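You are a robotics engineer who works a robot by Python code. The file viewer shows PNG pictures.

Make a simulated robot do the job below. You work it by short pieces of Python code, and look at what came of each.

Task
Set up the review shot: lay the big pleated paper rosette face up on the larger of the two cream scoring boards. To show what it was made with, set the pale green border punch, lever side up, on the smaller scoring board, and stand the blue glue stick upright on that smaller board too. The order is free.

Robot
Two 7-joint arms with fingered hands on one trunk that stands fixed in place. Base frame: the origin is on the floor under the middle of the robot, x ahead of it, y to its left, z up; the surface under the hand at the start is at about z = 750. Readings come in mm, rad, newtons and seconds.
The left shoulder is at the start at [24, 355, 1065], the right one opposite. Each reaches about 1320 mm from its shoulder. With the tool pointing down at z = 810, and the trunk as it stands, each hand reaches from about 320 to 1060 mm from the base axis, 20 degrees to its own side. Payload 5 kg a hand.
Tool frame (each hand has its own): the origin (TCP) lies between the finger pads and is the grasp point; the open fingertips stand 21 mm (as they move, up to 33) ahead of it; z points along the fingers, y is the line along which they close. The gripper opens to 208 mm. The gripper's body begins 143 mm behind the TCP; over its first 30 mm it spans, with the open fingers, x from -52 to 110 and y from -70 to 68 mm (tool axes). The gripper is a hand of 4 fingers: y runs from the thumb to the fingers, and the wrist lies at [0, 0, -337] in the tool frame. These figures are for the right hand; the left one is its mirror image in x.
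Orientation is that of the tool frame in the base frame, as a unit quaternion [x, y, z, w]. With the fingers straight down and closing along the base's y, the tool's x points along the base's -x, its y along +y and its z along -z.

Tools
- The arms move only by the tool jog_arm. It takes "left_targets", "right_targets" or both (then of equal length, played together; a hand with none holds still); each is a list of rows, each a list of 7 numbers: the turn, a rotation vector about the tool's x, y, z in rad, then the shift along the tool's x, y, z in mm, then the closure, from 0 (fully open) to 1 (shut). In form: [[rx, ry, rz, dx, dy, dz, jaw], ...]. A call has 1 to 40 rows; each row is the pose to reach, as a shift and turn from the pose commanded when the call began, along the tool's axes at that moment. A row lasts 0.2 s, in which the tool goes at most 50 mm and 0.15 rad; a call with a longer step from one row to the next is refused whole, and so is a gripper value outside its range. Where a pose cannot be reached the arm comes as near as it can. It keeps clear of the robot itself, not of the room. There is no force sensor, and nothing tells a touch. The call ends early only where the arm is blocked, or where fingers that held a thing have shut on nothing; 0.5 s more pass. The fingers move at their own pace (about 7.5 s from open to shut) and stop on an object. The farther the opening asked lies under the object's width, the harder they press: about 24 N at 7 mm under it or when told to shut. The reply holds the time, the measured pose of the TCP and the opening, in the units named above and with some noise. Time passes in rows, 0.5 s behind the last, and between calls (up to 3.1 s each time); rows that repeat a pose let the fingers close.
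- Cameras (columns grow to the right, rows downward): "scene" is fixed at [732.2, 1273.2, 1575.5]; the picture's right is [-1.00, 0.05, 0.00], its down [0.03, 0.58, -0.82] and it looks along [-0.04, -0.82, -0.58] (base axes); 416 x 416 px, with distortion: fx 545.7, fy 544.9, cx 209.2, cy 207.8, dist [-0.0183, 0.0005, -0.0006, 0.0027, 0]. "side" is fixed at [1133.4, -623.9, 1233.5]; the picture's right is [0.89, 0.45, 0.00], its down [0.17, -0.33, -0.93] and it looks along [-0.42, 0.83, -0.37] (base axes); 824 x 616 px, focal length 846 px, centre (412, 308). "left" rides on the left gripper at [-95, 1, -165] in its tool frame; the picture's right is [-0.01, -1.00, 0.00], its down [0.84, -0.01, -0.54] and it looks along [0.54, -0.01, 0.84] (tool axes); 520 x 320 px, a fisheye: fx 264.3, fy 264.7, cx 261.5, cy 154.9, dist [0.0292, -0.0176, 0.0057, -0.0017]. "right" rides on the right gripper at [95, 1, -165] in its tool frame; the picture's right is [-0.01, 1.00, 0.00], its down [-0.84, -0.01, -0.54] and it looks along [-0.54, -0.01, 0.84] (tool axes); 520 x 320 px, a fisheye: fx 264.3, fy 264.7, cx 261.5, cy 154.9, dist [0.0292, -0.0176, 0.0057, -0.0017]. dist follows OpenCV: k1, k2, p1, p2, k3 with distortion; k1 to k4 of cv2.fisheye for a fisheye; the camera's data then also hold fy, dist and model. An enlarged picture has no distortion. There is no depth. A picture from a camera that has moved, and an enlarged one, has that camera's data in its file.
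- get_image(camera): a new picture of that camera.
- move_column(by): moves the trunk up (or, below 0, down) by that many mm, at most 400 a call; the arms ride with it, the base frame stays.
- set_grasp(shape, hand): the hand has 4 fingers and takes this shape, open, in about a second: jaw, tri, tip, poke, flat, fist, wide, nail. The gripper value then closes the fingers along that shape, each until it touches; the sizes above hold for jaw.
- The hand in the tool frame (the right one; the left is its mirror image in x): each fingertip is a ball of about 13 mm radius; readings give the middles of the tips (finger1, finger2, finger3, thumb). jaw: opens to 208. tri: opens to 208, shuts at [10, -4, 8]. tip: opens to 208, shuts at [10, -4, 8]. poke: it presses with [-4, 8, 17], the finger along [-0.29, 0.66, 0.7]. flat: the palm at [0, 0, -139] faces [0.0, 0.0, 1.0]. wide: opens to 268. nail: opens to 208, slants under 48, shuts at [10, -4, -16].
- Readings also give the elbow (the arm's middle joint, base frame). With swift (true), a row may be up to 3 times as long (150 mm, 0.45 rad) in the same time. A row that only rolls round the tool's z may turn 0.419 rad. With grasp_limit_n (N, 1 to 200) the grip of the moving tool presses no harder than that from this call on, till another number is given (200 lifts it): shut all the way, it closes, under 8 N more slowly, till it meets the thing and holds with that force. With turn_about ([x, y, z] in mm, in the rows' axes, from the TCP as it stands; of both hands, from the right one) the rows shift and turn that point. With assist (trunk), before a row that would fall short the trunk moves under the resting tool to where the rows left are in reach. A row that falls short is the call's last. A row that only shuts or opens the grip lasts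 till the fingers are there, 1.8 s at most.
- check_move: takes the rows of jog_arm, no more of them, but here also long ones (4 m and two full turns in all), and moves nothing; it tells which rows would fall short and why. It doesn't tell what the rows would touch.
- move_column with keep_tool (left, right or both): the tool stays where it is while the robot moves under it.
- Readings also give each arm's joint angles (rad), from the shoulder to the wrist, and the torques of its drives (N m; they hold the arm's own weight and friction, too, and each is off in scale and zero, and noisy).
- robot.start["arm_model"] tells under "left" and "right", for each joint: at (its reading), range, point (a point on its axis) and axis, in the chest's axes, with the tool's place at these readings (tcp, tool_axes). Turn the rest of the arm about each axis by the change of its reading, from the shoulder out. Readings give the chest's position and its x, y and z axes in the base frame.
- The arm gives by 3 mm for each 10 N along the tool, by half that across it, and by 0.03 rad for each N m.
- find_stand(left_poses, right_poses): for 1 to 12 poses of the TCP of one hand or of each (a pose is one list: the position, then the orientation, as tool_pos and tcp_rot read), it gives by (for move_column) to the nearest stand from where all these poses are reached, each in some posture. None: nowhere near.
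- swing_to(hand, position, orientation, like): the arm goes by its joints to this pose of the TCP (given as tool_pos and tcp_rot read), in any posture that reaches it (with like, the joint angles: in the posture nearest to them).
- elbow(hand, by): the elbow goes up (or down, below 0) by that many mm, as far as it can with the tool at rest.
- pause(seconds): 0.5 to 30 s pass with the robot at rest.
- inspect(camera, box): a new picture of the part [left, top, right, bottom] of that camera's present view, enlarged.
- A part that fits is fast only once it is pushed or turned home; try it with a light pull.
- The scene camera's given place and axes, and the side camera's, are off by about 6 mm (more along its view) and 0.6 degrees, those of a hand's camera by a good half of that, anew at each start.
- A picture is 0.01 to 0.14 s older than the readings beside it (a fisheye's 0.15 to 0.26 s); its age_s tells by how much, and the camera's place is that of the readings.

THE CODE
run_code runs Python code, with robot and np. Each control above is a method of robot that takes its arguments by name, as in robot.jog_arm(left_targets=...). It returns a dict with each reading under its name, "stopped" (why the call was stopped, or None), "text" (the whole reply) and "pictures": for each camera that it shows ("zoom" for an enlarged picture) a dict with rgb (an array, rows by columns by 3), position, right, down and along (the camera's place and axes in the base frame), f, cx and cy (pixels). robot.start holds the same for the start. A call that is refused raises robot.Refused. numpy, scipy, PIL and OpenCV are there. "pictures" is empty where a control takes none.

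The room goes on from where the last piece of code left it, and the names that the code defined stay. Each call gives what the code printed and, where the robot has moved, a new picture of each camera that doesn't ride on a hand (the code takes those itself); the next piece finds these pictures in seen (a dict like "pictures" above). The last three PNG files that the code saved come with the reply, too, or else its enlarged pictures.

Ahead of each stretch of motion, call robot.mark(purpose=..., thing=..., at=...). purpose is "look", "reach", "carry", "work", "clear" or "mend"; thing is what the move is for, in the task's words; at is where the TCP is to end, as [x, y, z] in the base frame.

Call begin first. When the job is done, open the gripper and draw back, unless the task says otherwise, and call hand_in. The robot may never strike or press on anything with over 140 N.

Request:
begin()

```text
The code runs in /workdir/runs/start0.
clock: 0.0
left_tool_pos: [532.9, 414.2, 1061.6]
left_tcp_rot: [-0.175, 0.985, -0.002, 0.0]
left_grip_width: 207.8
left_shape: jaw
left_fingertips: [[-28.5, 116.2, 7.6], [28.7, 116.9, 7.9], [29.6, -117.4, 7.8], [-28.3, -117.1, 7.9]]
left_joint angles: [-0.255, 2.374, 0.599, 1.951, -0.785, 1.461, -0.527]
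left_joint torques: [38.77, 21.27, 18.03, -18.76, -0.33, -0.63, -0.05]
left_elbow: [152.9, 693.7, 1423.0]
right_tool_pos: [675.1, 0.3, 998.3]
right_tcp_rot: [-0.174, 0.985, 0.001, 0.0]
right_grip_width: 207.8
right_shape: jaw
right_fingertips: [[28.7, 115.8, 9.1], [-29.0, 116.2, 8.5], [-29.3, -115.6, 8.9], [29.4, -117.0, 7.7]]
right_joint angles: [1.758, 0.18, -1.255, 1.428, -1.443, 1.934, 2.519]
right_joint torques: [68.7, -0.49, 24.7, 3.5, -0.05, 1.02, -0.01]
right_elbow: [520.2, -409.8, 1162.4]
trunk travel left (down, up): [-443.0, 178.0]
chest position: [2.5, -0.9, 1065.4]
chest axes: [[0.9999, 0.0, -0.0138], [0.0, 1.0, 0.0], [0.0138, 0.0, 0.9999]]
at 0 s; pictures: scene, side
```

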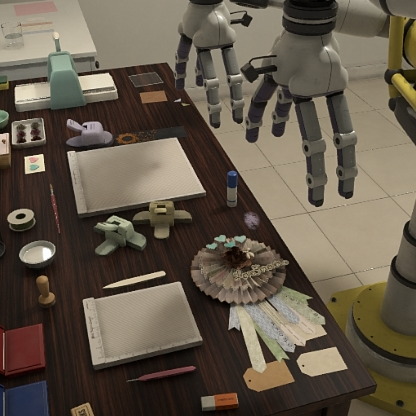

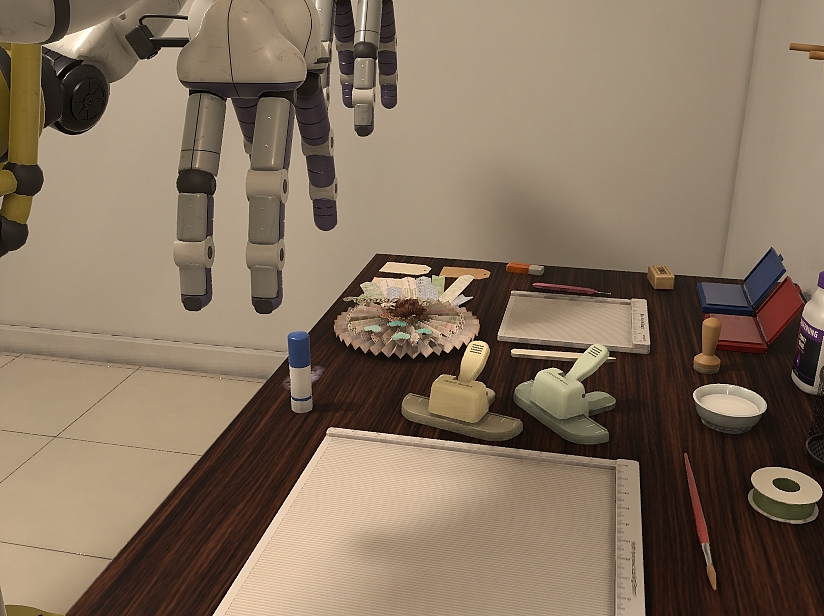

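```python
from PIL import Image
import cv2, json
print(robot.start.keys())
print(robot.start['text'])
print(robot.start['arm_model'])
for k,v in robot.start['pictures'].items():
    print(k,{a:b for a,b in v.items() if a!='rgb'})
r=robot.inspect(camera='side',box=[320,240,520,380])
print({a:b for a,b in r['pictures']['zoom'].items() if a!='rgb'}, r['pictures']['zoom']['rgb'].shape)
r=robot.inspect(camera='side',box=[390,320,640,470])
r=robot.inspect(camera='scene',box=[180,220,350,390])
```

```text
dict_keys(['stopped', 'text', 'clock', 'left_tool_pos', 'left_tcp_rot', 'left_grip_width', 'left_shape', 'left_fingertips', 'left_joint angles', 'left_joint torques', 'left_elbow', 'right_tool_pos', 'right_tcp_rot', 'right_grip_width', 'right_shape', 'right_fingertips', 'right_joint angles', 'right_joint torques', 'right_elbow', 'trunk travel left (down, up)', 'chest position', 'chest axes', 'pictures', 'arm_model'])
clock: 0.0
left_tool_pos: [532.9, 414.2, 1061.6]
left_tcp_rot: [-0.175, 0.985, -0.002, 0.0]
left_grip_width: 207.8
left_shape: jaw
left_fingertips: [[-28.5, 116.2, 7.6], [28.7, 116.9, 7.9], [29.6, -117.4, 7.8], [-28.3, -117.1, 7.9]]
left_joint angles: [-0.255, 2.374, 0.599, 1.951, -0.785, 1.461, -0.527]
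left_joint torques: [38.77, 21.27, 18.03, -18.76, -0.33, -0.63, -0.05]
left_elbow: [152.9, 693.7, 1423.0]
right_tool_pos: [675.1, 0.3, 998.3]
right_tcp_rot: [-0.174, 0.985, 0.001, 0.0]
right_grip_width: 207.8
right_shape: jaw
right_fingertips: [[28.7, 115.8, 9.1], [-29.0, 116.2, 8.5], [-29.3, -115.6, 8.9], [29.4, -117.0, 7.7]]
right_joint angles: [1.758, 0.18, -1.255, 1.428, -1.443, 1.934, 2.519]
right_joint torques: [68.7, -0.49, 24.7, 3.5, -0.05, 1.02, -0.01]
right_elbow: [520.2, -409.8, 1162.4]
trunk travel left (down, up): [-443.0, 178.0]
chest position: [2.5, -0.9, 1065.4]
chest axes: [[0.9999, 0.0, -0.0138], [0.0, 1.0, 0.0], [0.0138, 0.0, 0.9999]]
{'left': {'at': [-0.25447, 2.37365, 0.59935, 1.95058, -0.78487, 1.45997, -0.52674], 'range': [[-1.15192, 2.96706], [-0.40143, 2.56563], [-2.56563, 2.56563], [0.03491, 2.51327], [-2.86234, 2.86234], [-2.00713, 2.00713], [-3.00197, 3.00197]], 'point': [[20.0, 268.6, 0.0], [20.0, 355.3, 0.0], [47.7, 461.5, 106.4], [145.7, 694.2, 361.1], [279.8, 617.1, 372.6], [525.0, 414.2, 341.0], [525.8, 414.2, 286.0]], 'axis': [[0.0, -1.0, 0.0], [0.9678, 0.0, -0.2519], [-0.1812, -0.6947, -0.6961], [0.4015, 0.5939, -0.6972], [-0.7667, 0.6344, 0.0989], [0.6381, 0.7699, 0.0085], [-0.0144, 0.0009, 0.9999]], 'slides': [False, False, False, False, False, False, False], 'tcp': [529.8, 413.9, 3.8], 'tool_axes': [[-0.9386, -0.3446, -0.0132], [-0.3446, 0.9387, -0.0058], [0.0144, -0.0009, -0.9999]]}, 'right': {'at': [1.75702, 0.17994, -1.25559, 1.42803, -1.44286, 1.93382, 2.51868], 'range': [[-1.15192, 2.96706], [-0.40143, 2.56563], [-2.56563, 2.56563], [0.03491, 2.51327], [-2.86234, 2.86234], [-2.00713, 2.00713], [-3.00197, 3.00197]], 'point': [[20.0, -268.6, 0.0], [20.0, -355.3, 0.0], [167.8, -382.7, 27.8], [516.8, -411.8, 105.3], [588.9, -287.8,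 164.2], [667.7, 0.2, 278.9], [668.5, 0.2, 223.9]], 'axis': [[0.0, -1.0, 0.0], [0.1851, 0.0, -0.9827], [0.9668, -0.179, 0.1821], [-0.2305, -0.305, 0.924], [0.2463, 0.9004, 0.3586], [-0.9631, 0.2688, -0.0134], [0.0139, 0.0001, -0.9999]], 'slides': [False, False, False, False, False, False, False], 'tcp': [672.4, 0.3, -58.2], 'tool_axes': [[-0.9391, -0.3435, -0.0131], [-0.3435, 0.9391, -0.0047], [0.0139, 0.0001, -0.9999]]}}
scene {'position': array([ 732.2, 1273.2, 1575.5]), 'right': array([-0.9987,  0.0505,  0.    ]), 'down': array([ 0.0291,  0.576 , -0.8169]), 'along': array([-0.0413, -0.8159, -0.5767]), 'f': 545.7, 'cx': 209.2, 'cy': 207.8, 'fy': 544.9, 'dist': array([-0.0183,  0.0005, -0.0006,  0.0027,  0.    ]), 'model': 'radial', 'age_s': 0.094}
right {'position': array([ 585.3,  -31. , 1164.2]), 'right': array([-0.3297,  0.944 ,  0.0015]), 'down': array([0.7951, 0.2768, 0.5397]), 'along': array([ 0.5091,  0.1791, -0.8419]), 'f': 264.3, 'cx': 261.5, 'cy': 154.9, 'fy': 264.7, 'dist': array([ 0.0292, -0.0176,  0.0057, -0.0017]), 'model': 'fisheye', 'age_s': 0.23}
left {'position': array([ 621.1,  447.5, 1227.7]), 'right': array([ 3.585e-01, -9.335e-01,  6.000e-04]), 'down': array([-0.7874, -0.302 ,  0.5375]), 'along': array([-0.5016, -0.1931, -0.8433]), 'f': 264.3, 'cx': 261.5, 'cy': 154.9, 'fy': 264.7, 'dist': array([ 0.0292, -0.0176,  0.0057, -0.0017]), 'model': 'fisheye', 'age_s': 0.234}
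side {'position': array([1133.4, -623.9, 1233.5]), 'right': array([0.8913, 0.4533, 0.    ]), 'down': array([ 0.1682, -0.3306, -0.9287]), 'along': array([-0.421 ,  0.8278, -0.3709]), 'f': 846.2, 'cx': 412.0, 'cy': 308.0, 'age_s': 0.087}
{'position': array([1133.4, -623.9, 1233.5]), 'right': array([0.8913, 0.4533, 0.    ]), 'down': array([ 0.1682, -0.3306, -0.9287]), 'along': array([-0.421 ,  0.8278, -0.3709]), 'f': 3486.4, 'cx': 379.0, 'cy': 299.8, 'age_s': 0.087} (616, 824, 3)
at 0 s; pictures: 002_zoom.png, 003_zoom.png, 004_zoom.png
```

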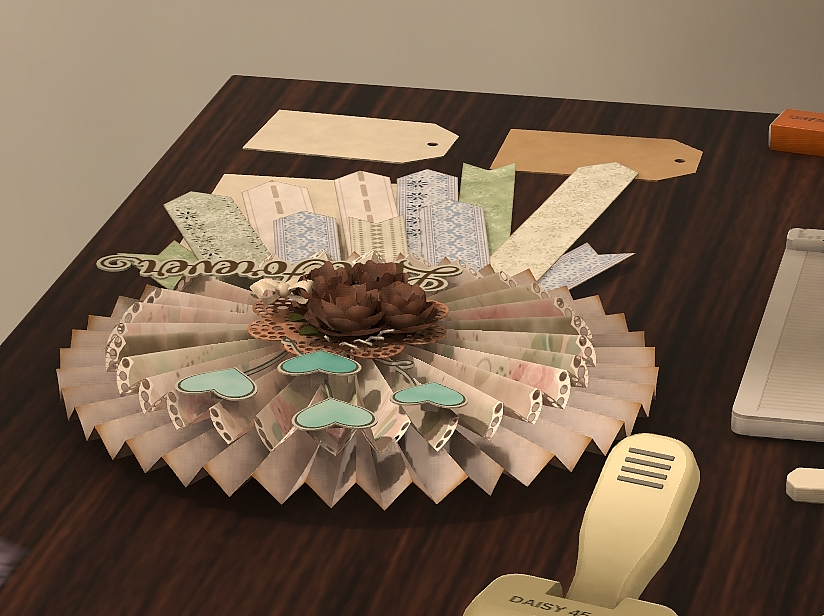

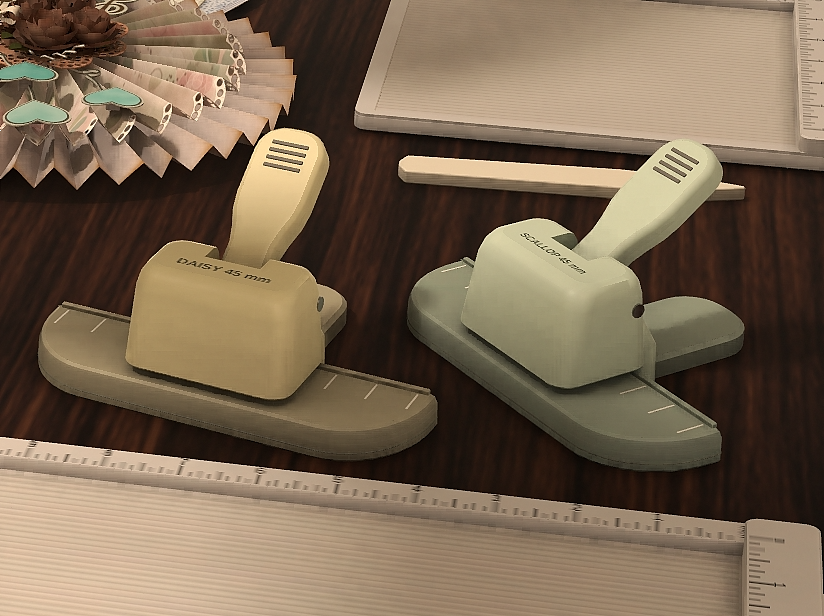

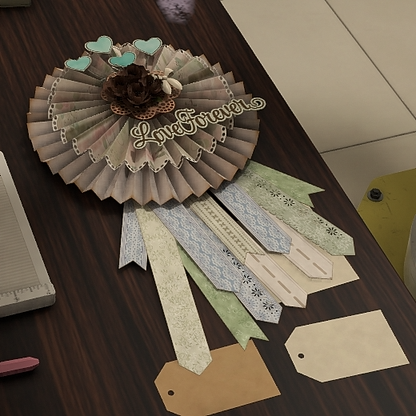

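```python
from scipy.spatial.transform import Rotation as Rot
S=robot.start['pictures']
def ray(p,u,v):
    K=np.array([[p['f'],0,p['cx']],[0,p.get('fy',p['f']),p['cy']],[0,0,1.]])
    pt=np.array([[[u,v]]],float)
    if p.get('model')=='fisheye': x,y=cv2.fisheye.undistortPoints(pt,K,np.array(p['dist'],float))[0,0]
    elif p.get('model')=='radial': x,y=cv2.undistortPoints(pt,K,np.array(p['dist'],float))[0,0]
    else: x,y=(u-p['cx'])/p['f'],(v-p['cy'])/p.get('fy',p['f'])
    d=x*np.array(p['right'])+y*np.array(p['down'])+np.array(p['along'])
    return np.array(p['position'],float),d/np.linalg.norm(d)
def onz(p,u,v,z=750):
    o,d=ray(p,u,v); return o+d*(z-o[2])/d[2]
def tri(*obs):
    A=np.zeros((3,3));b=np.zeros(3);rs=[]
    for p,u,v in obs:
        o,d=ray(p,u,v);M=np.eye(3)-np.outer(d,d);A+=M;b+=M@o;rs.append((o,M))
    x=np.linalg.solve(A,b)
    return x.round(1),[round(float(np.linalg.norm(M@(x-o))),1) for o,M in rs]
def proj(p,X):
    X=np.atleast_2d(np.array(X,float))-np.array(p['position'])
    c=np.stack([X@np.array(p['right']),X@np.array(p['down']),X@np.array(p['along'])],1)
    K=np.array([[p['f'],0,p['cx']],[0,p.get('fy',p['f']),p['cy']],[0,0,1.]])
    if p.get('model')=='fisheye':
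        return cv2.fisheye.projectPoints(c[:,None,:],np.zeros(3),np.zeros(3),K,np.array(p['dist'],float))[0][:,0]
    return cv2.projectPoints(c,np.zeros(3),np.zeros(3),K,np.array(p.get('dist',np.zeros(5)),float))[0][:,0]
def save(p,name,s=1):
    im=Image.fromarray(p['rgb'] if isinstance(p,dict) else p)
    if s!=1: im=im.resize((int(im.width*s),int(im.height*s)),Image.LANCZOS)
    im.save(name)
def zoom(cam,box):
    return robot.inspect(camera=cam,box=box)['pictures']['zoom']
save(S['left'],'l.png',2); save(S['right'],'r.png',2); save(S['scene'],'s.png',2.5)
```

```text
at 0 s; pictures: l.png, r.png, s.png
```

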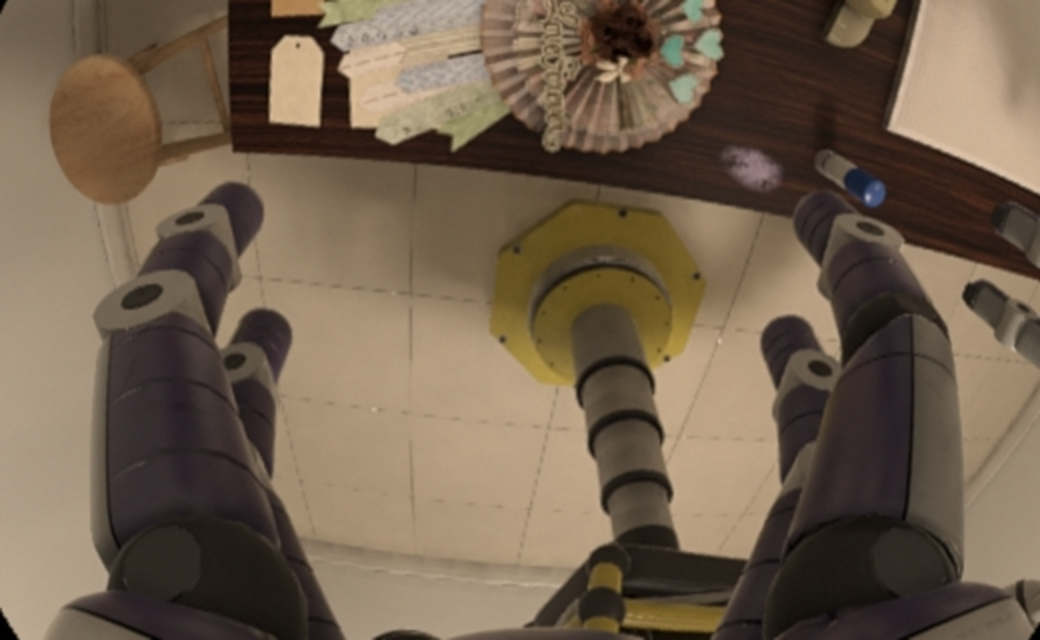

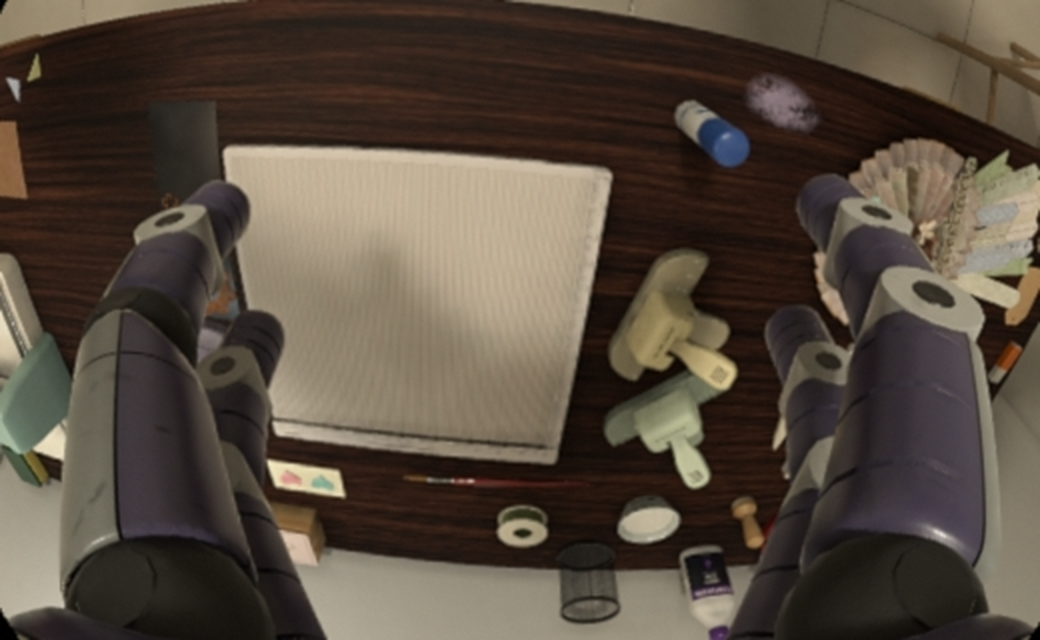

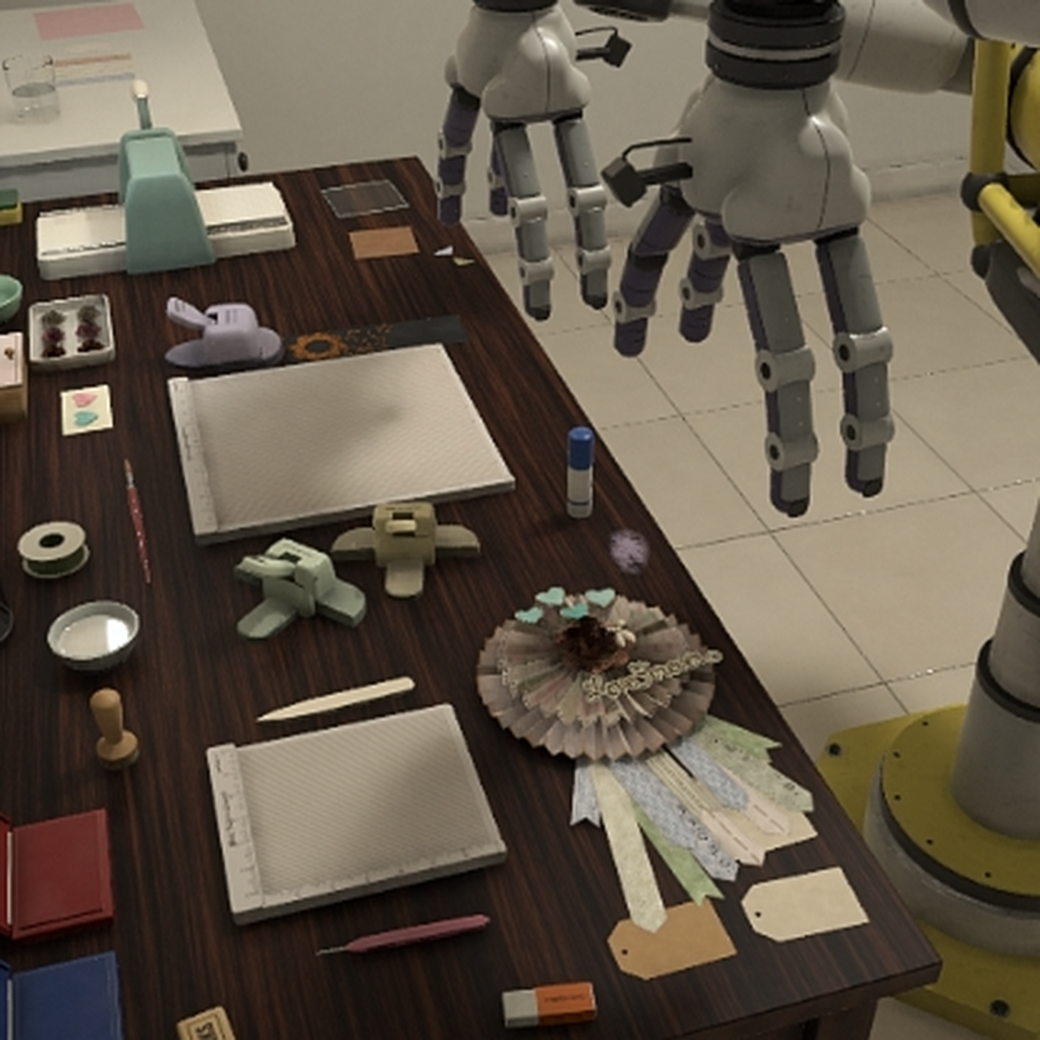

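```python
def ortho(p,x0,x1,y0,y1,z=750,s=1.0,grid=50):
    # image: up = +x, left = +y
    ys=np.arange(y1,y0,-1/s); xs=np.arange(x1,x0,-1/s)
    Y,X=np.meshgrid(ys,xs)
    P=np.stack([X.ravel(),Y.ravel(),np.full(X.size,z)],1)
    uv=proj(p,P).reshape(X.shape+(2,)).astype(np.float32)
    im=cv2.remap(p['rgb'],uv[...,0],uv[...,1],cv2.INTER_CUBIC)
    im=np.ascontiguousarray(im)
    if grid:
        ov=im.copy()
        for x in np.arange(np.ceil(x0/grid)*grid,x1,grid):
            r=int((x1-x)*s); cv2.line(ov,(0,r),(im.shape[1],r),(0,255,255),1); cv2.putText(im,str(int(x)),(2,r-2),0,0.4,(255,255,0),1);cv2.putText(ov,str(int(x)),(2,r-2),0,0.4,(255,255,0),1)
        for y in np.arange(np.ceil(y0/grid)*grid,y1,grid):
            c=int((y1-y)*s); cv2.line(ov,(c,0),(c,im.shape[0]),(0,255,255),1); cv2.putText(im,str(int(y)),(c+2,12),0,0.4,(255,255,0),1);cv2.putText(ov,str(int(y)),(c+2,12),0,0.4,(255,255,0),1)
        im=cv2.addWeighted(im,0.72,ov,0.28,0)
    return im
save(ortho(S['scene'],300,1200,-350,850,s=0.9),'o1.png')
save(ortho(S['side'],300,1200,-350,850,s=0.9),'o2.png')
save(ortho(S['right'],300,1200,-350,850,s=0.9),'o3.png')
```

```text
at 0 s; pictures: o1.png, o2.png, o3.png
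```

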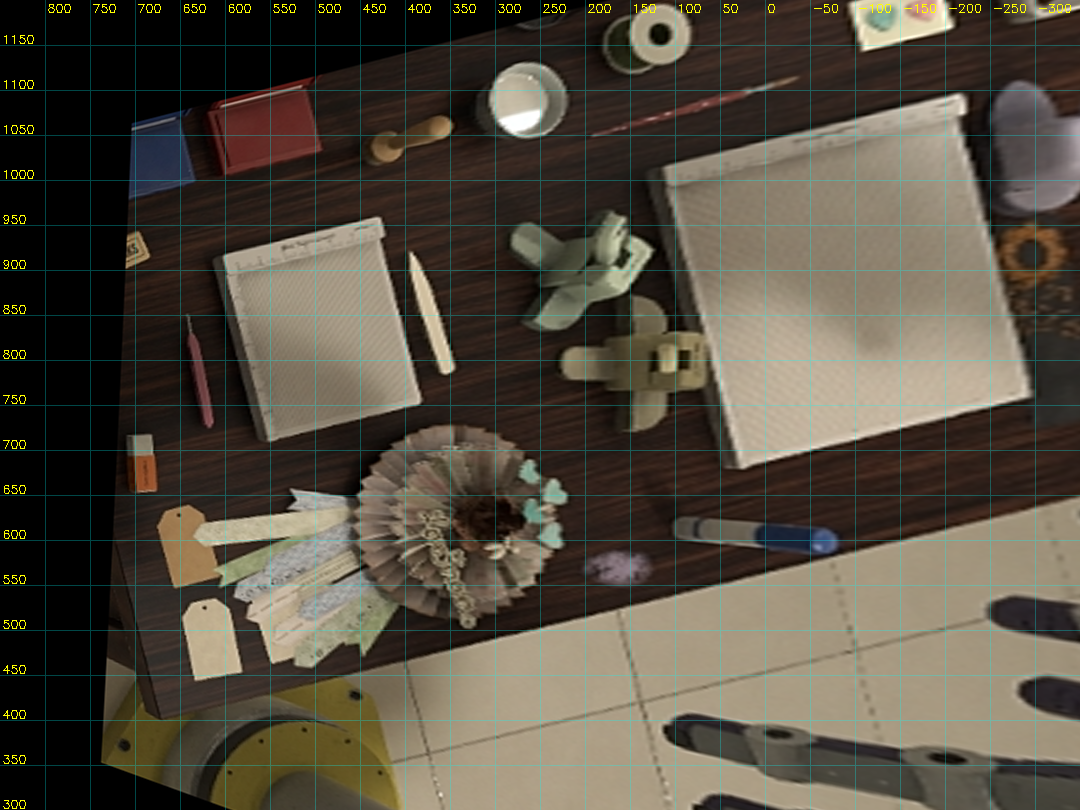

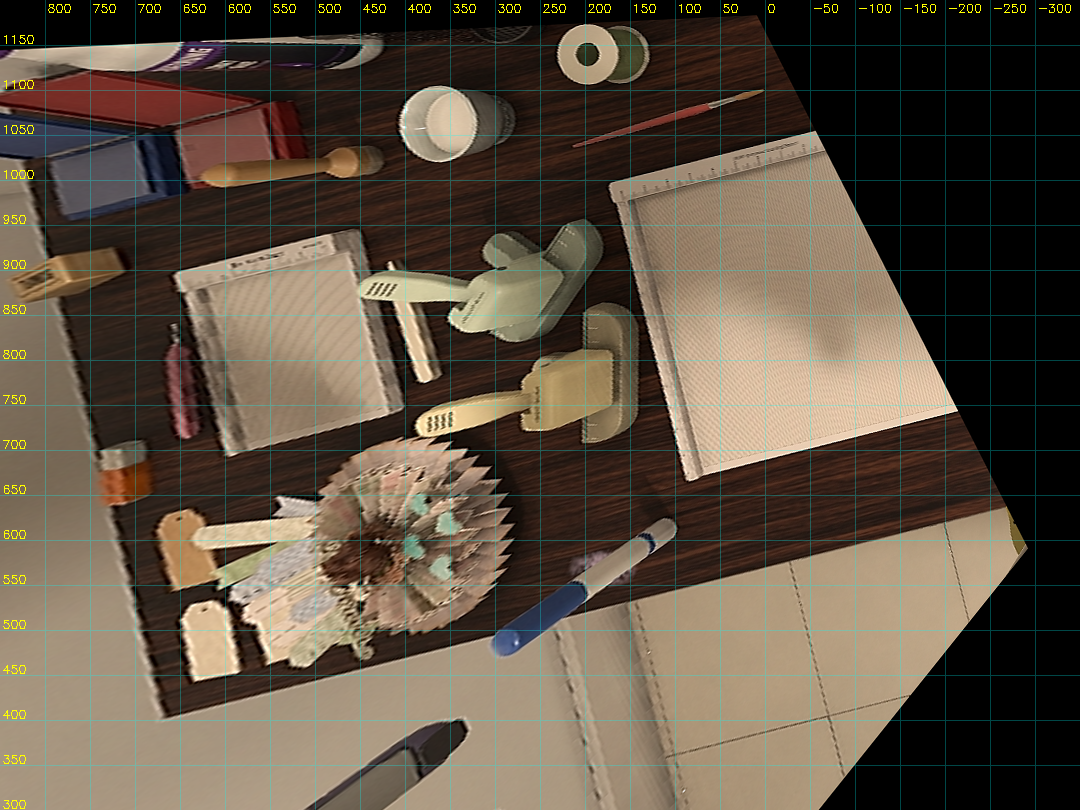

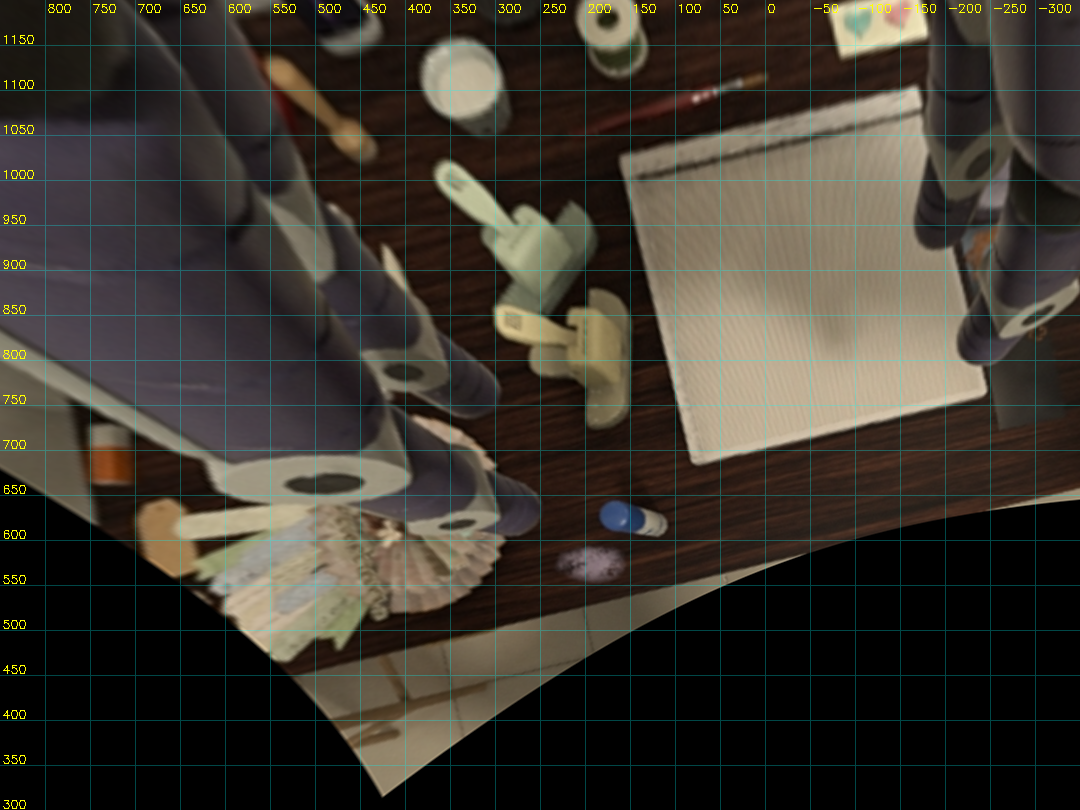

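```python
Z={}
def zat(cam,X,half,base=None):
    p=(base or S)[cam]; u,v=proj(p,X)[0]
    H,W=p['rgb'].shape[:2]
    hw=half; hh=half*H/W
    box=[u-hw,v-hh,u+hw,v+hh]
    dx=max(0,-box[0])-max(0,box[2]-W); dy=max(0,-box[1])-max(0,box[3]-H)
    box=[box[0]+dx,box[1]+dy,box[2]+dx,box[3]+dy]
    return zoom(cam,[int(round(b)) for b in box])
Z['sc_tags']=zat('scene',[540,640,750],60)
Z['si_tags']=zat('side',[540,640,750],85)
Z['l_tags']=zat('left',[520,620,750],80)
for k in Z: print(k,{a:b for a,b in Z[k].items() if a!='rgb'},Z[k]['rgb'].shape)
save(Z['sc_tags'],'a.png',2);save(Z['si_tags'],'b.png',1);save(Z['l_tags'],'c.png',2)
```

```text
sc_tags {'position': array([ 732.2, 1273.2, 1575.5]), 'right': array([-0.9987,  0.0505,  0.    ]), 'down': array([ 0.0291,  0.576 , -0.8169]), 'along': array([-0.0413, -0.8159, -0.5767]), 'f': 1879.0, 'cx': -90.9, 'cy': -304.3, 'age_s': 0.094} (416, 416, 3)
si_tags {'position': array([1133.4, -623.9, 1233.5]), 'right': array([0.8913, 0.4533, 0.    ]), 'down': array([ 0.1682, -0.3306, -0.9287]), 'along': array([-0.421 ,  0.8278, -0.3709]), 'f': 4101.7, 'cx': 290.8, 'cy': 499.5, 'age_s': 0.087} (616, 824, 3)
l_tags {'position': array([ 621.1,  447.5, 1227.7]), 'right': array([ 3.585e-01, -9.335e-01,  6.000e-04]), 'down': array([-0.7874, -0.302 ,  0.5375]), 'along': array([-0.5016, -0.1931, -0.8433]), 'f': 588.6, 'cx': 584.3, 'cy': 564.0, 'age_s': 0.234} (520, 520, 3)
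at 0 s; pictures: a.png, b.png, c.png
```

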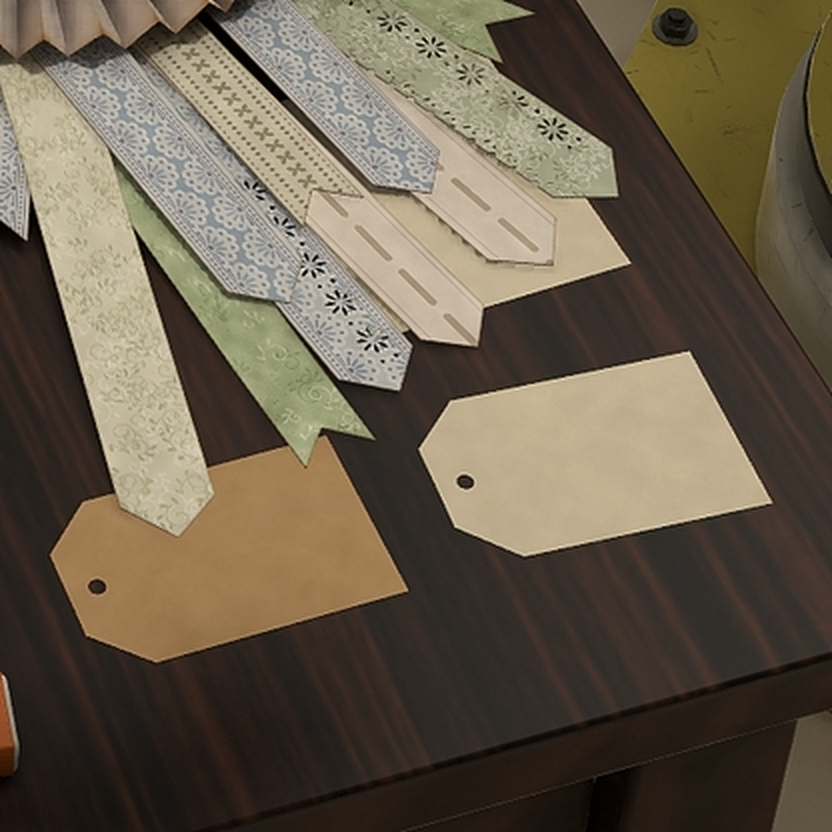

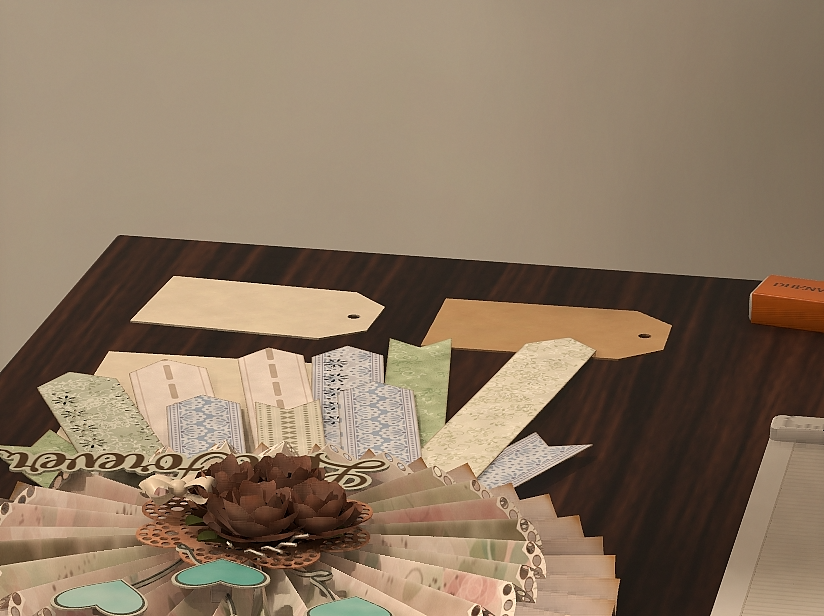

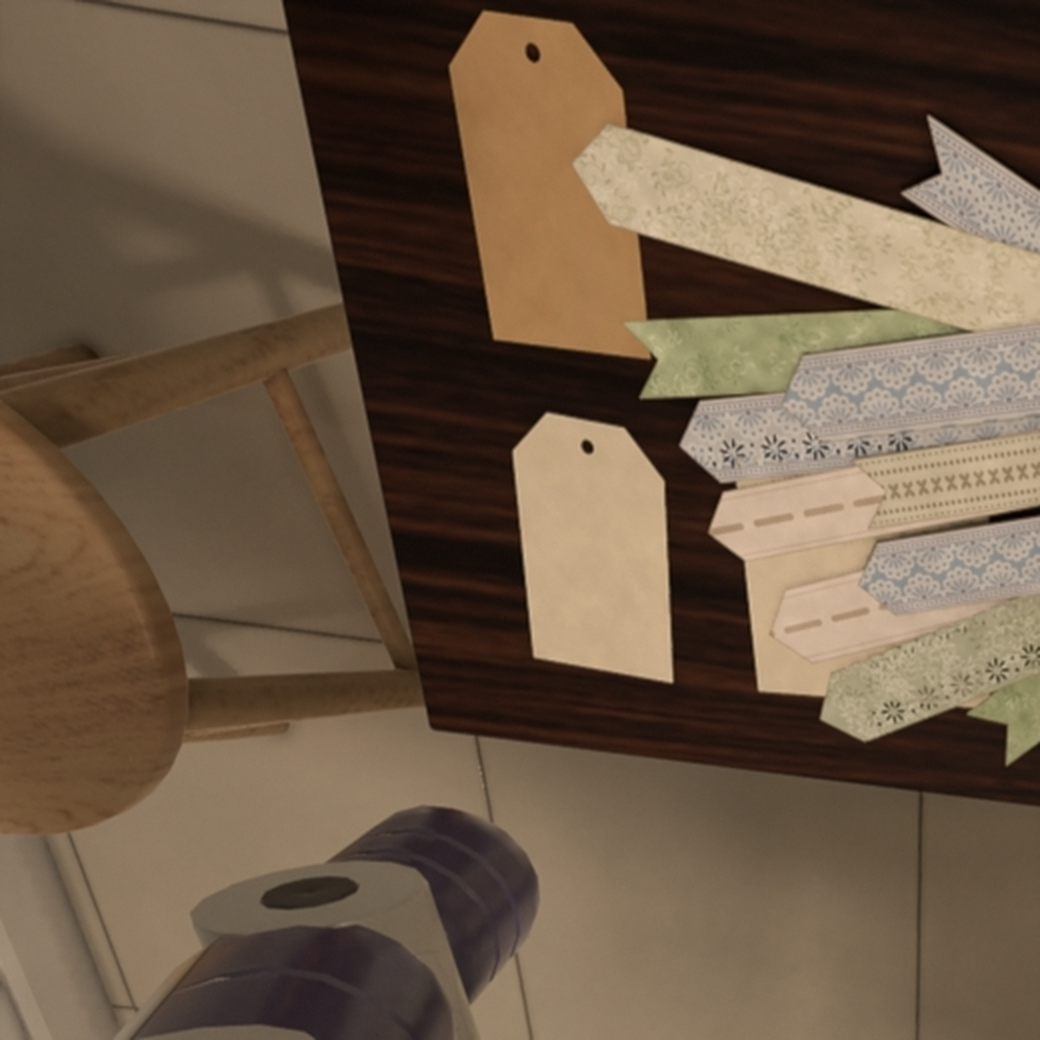

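```python
Z['sc_g']=zat('scene',[660,80,780],50)
Z['si_g']=zat('side',[660,100,780],90)
Z['r_g']=zat('right',[660,120,780],60)
Z['l_g']=zat('left',[660,120,780],60)
save(Z['sc_g'],'a.png',2);save(Z['si_g'],'b.png',1)
save(np.hstack([Z['r_g']['rgb'],Z['l_g']['rgb']]),'c.png',1.5)
for k in Z: print(k,Z[k]['rgb'].shape)
```

```text
sc_tags (416, 416, 3)
si_tags (616, 824, 3)
l_tags (520, 520, 3)
sc_g (416, 416, 3)
si_g (616, 824, 3)
r_g (520, 520, 3)
l_g (520, 520, 3)
at 0 s; pictures: a.png, b.png, c.png
```

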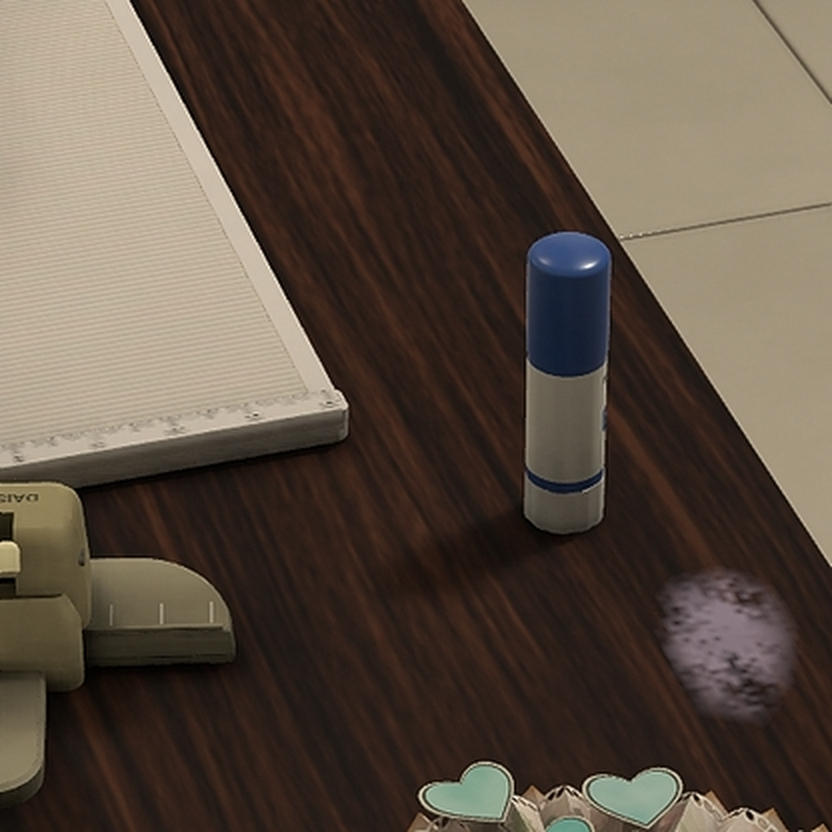

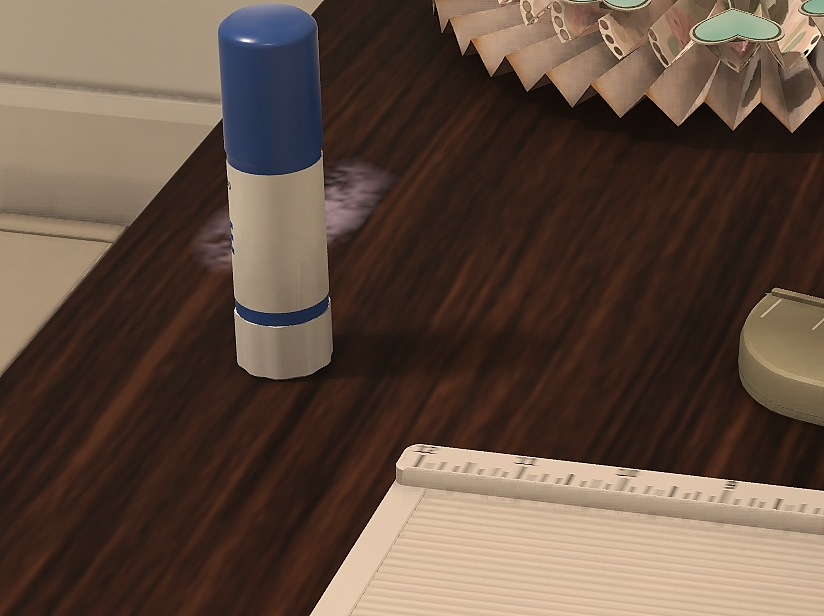

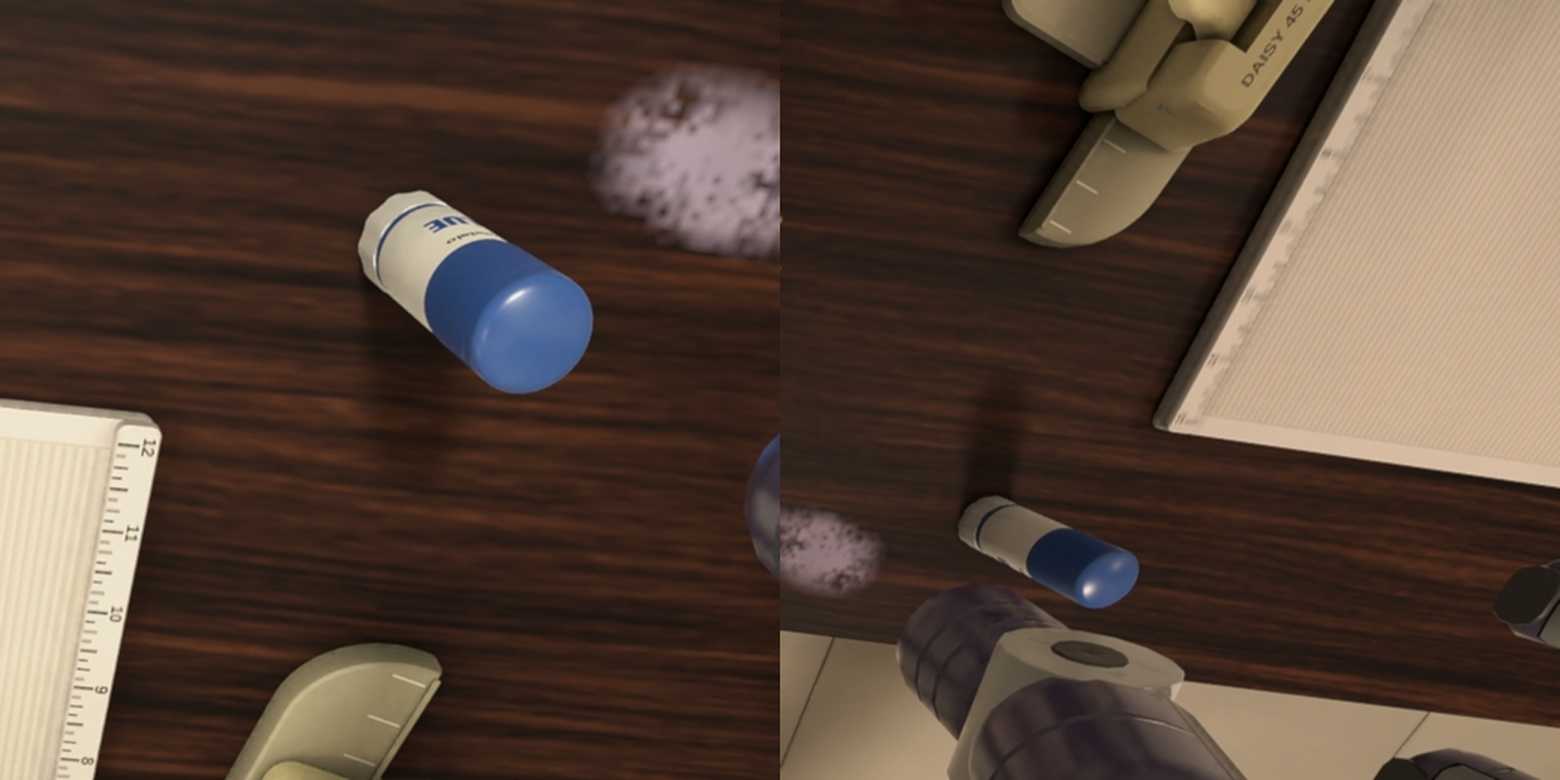

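```python
OBS={}
def add(n,k,u,v,s=1,off=0): OBS.setdefault(n,[]).append((k,(u-off+0.5)/s-0.5,(v+0.5)/s-0.5))
for n,a,b,c in [('t1',(465,482),(353.5,316.5),(587,447)),('t2',(97,587),(644,335.5),(532,52)),('t3',(772,503),(174,276.5),(533,658)),('t4',(690,352),(131,321),(673,683)),('t5',(408,591),(446,299),(493,340)),('t6',(631,264),(109,351),(759,691)),('tc',None,(119,235),(430,727)),('rib1',(178,536),(569,338),(573,163)),('rib2',(27,240),(539,432),(902,192)),('rib3',None,(592,444),(929,115))]:
    if a: add(n,'sc_tags',*a,2)
    add(n,'si_tags',*b); add(n,'l_tags',*c,2)
for n,a,b,c,d in [('gtop',(569,252),(268,19),(535,336),(1111,581)),('dt1',(212,611),(771,308),(408.5,681),(1060,226)),('dt2',(162,614),None,(383.5,720),(1087,186))]:
    add(n,'sc_g',*a,2)
    if b: add(n,'si_g',*b)
    add(n,'r_g',*c,1.5); add(n,'l_g',*d,1.5,780)
for n in OBS: print(n,tri(*[(Z[k],u,v) for k,u,v in OBS[n]]))
Z['sc_p']=zat('scene',[900,220,780],38)
Z['si_p']=zat('side',[890,240,785],75)
Z['r_p']=zat('right',[910,250,780],45)
save(Z['sc_p'],'a.png',2);save(Z['si_p'],'b.png',1);save(Z['r_p'],'c.png',2)
```

```text
t1 (array([525.9, 626.9, 751. ]), [2.0, 3.7, 4.7])
t2 (array([627.3, 654.4, 751.1]), [1.0, 3.9, 3.8])
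t3 (array([446. , 638.5, 750.7]), [3.0, 3.5, 5.1])
t4 (array([456.1, 587.1, 750.9]), [3.4, 3.3, 5.1])
t5 (array([547. , 660.2, 750.7]), [1.5, 3.6, 4.3])
t6 (array([465.2, 555.2, 751.3]), [3.4, 3.4, 5.2])
tc (array([401.8, 679.1, 745.2]), [4.2, 4.2])
rib1 (array([604.5, 639.9, 751.2]), [1.2, 3.8, 4.1])
rib2 (array([635.5, 540.2, 755.5]), [2.3, 3.2, 3.8])
rib3 (array([655.8, 539.6, 752.9]), [3.1, 3.1])
gtop (array([615.6, 114.5, 851.6]), [7.2, 7.4, 5.7, 4.3])
dt1 (array([725.9, 175.8, 767.4]), [6.4, 7.2, 5.4, 4.6])
dt2 (array([740.3, 179.4, 773.2]), [3.4, 1.7, 4.4])
at 0 s; pictures: a.png, b.png, c.png
```

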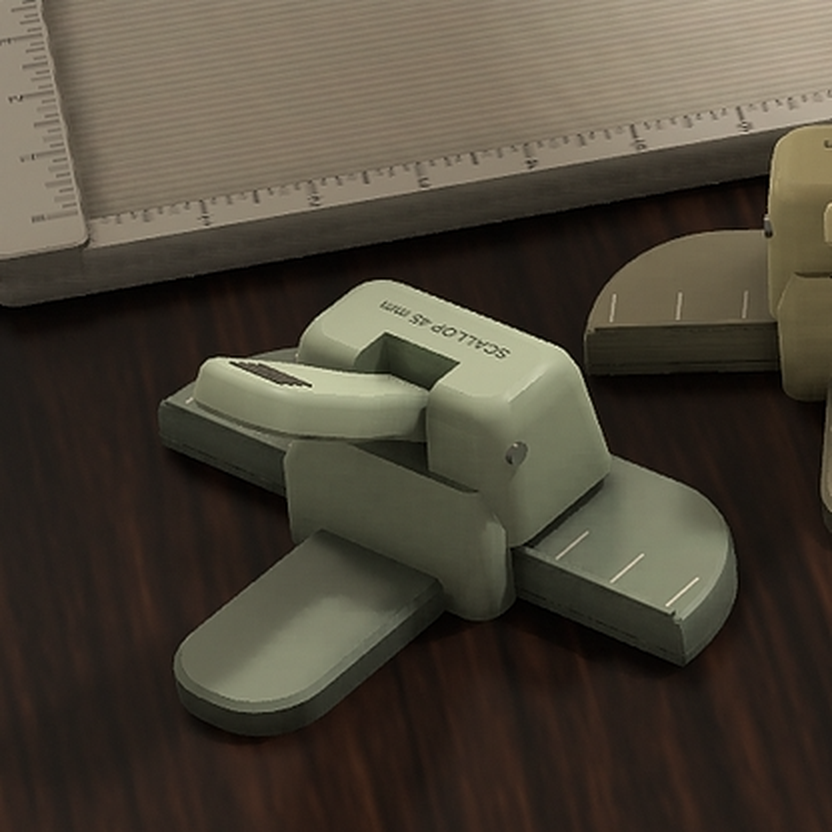

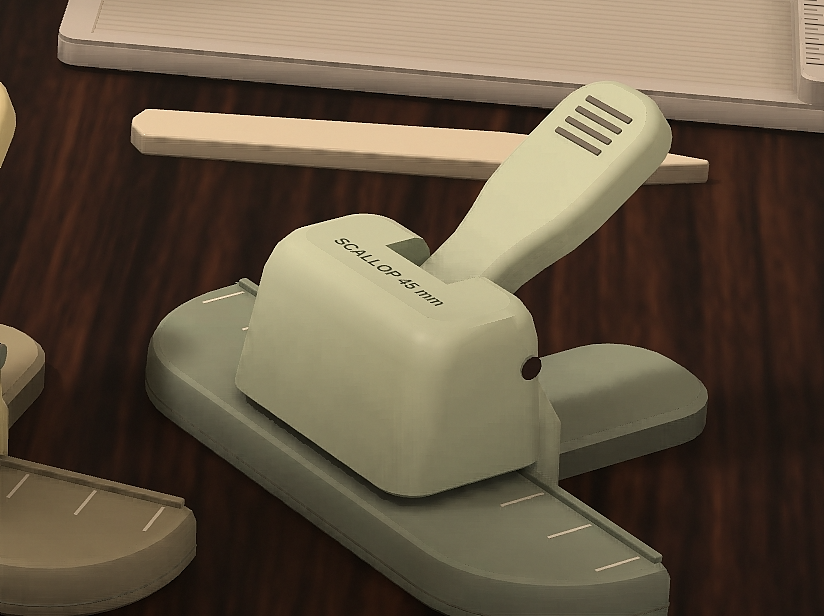

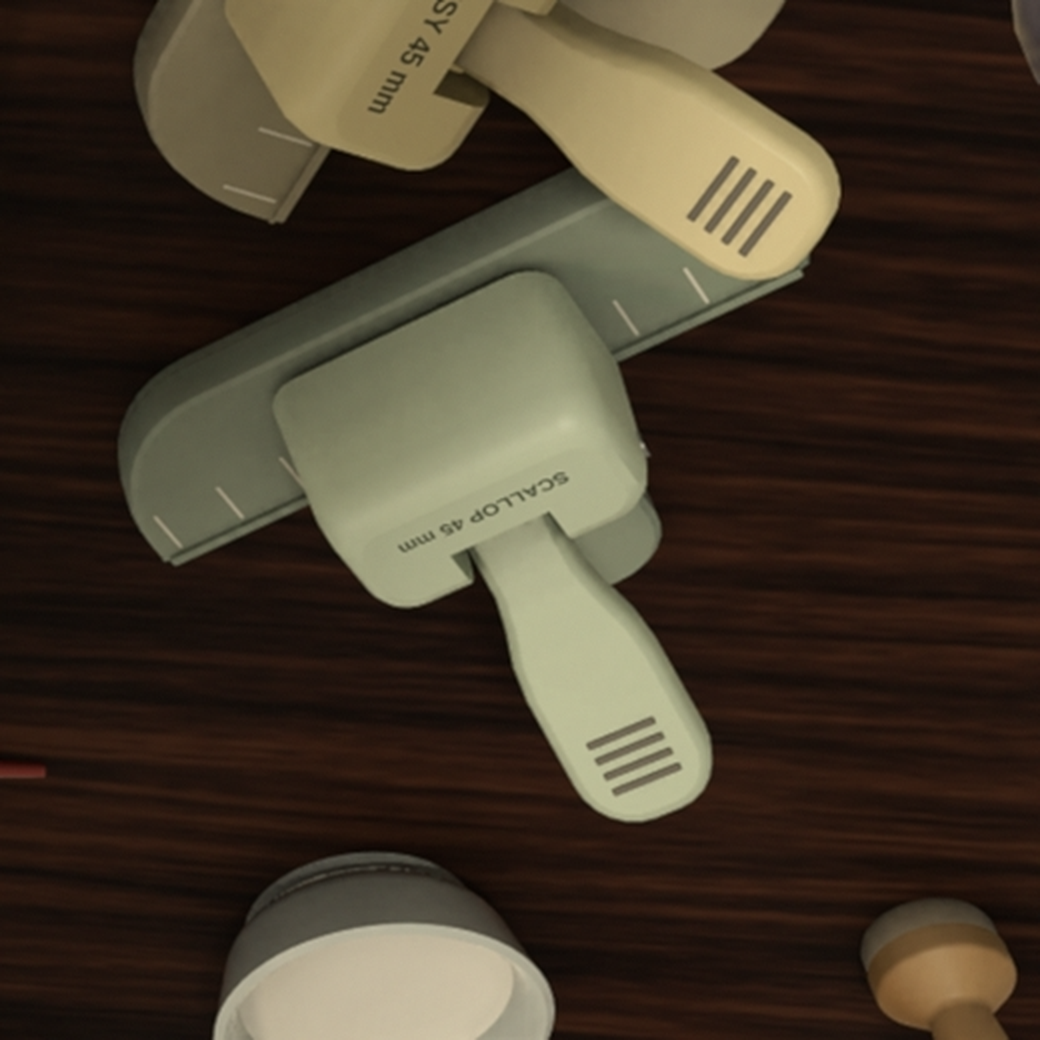

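```python
for n,a,b,c in [('pS',(504,353),(341,241),(561,478)),('pm',(382,305),(440,304),(401,548)),('gA1',(683,591),(222,298),None),('gA2',(627,568),None,(696,285)),('gA3',(572,546),None,(626,318)),('gB1',None,(617,564),(167,532)),('gB2',None,(569,531),(230,502)),('dB1',(613,308),(154,519),(249,193)),('dB2',(680,306),(86,502),(285,137)),('lev',(271,374),(593,125),(634,756)),('nA',(461,362),(387,247),(549,512)),('nB',(385,332),None,(451,556))]:
    if a: add(n,'sc_p',*a,2)
    if b: add(n,'si_p',*b)
    if c: add(n,'r_p',*c,2)
Z['sc_h']=zoom('scene',[150,40,380,270])
Z['si_h']=zoom('side',[120,60,470,322])
Z['sc_b']=zat('scene',[900,-200,760],75)
Z['r_b']=zoom('right',[60,30,220,250])
def tips(r,h):
    R=Rot.from_quat(r[h+'_tcp_rot']); return np.array(r[h+'_tool_pos'])+R.apply(np.array(r[h+'_fingertips']))
def drawtips(p,r,s):
    im=cv2.resize(p['rgb'],None,fx=s,fy=s,interpolation=cv2.INTER_CUBIC)
    for h in('left','right'):
        for t in tips(r,h):
            u,v=proj(p,t)[0]; d=(t-p['position'])@p['along']
            if d>20 and abs(u)<5000 and abs(v)<5000: cv2.circle(im,(int((u+.5)*s),int((v+.5)*s)),int(13*p['f']/d*s),(0,255,0),1)
    return im
save(drawtips(Z['sc_h'],robot.start,2.5),'a.png');save(drawtips(Z['si_h'],robot.start,1.5),'b.png')
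save(np.hstack([cv2.resize(Z['sc_b']['rgb'],(832,832)),cv2.resize(Z['r_b']['rgb'],(832,832))]),'c.png')
```

```text
at 0 s; pictures: a.png, b.png, c.png
```

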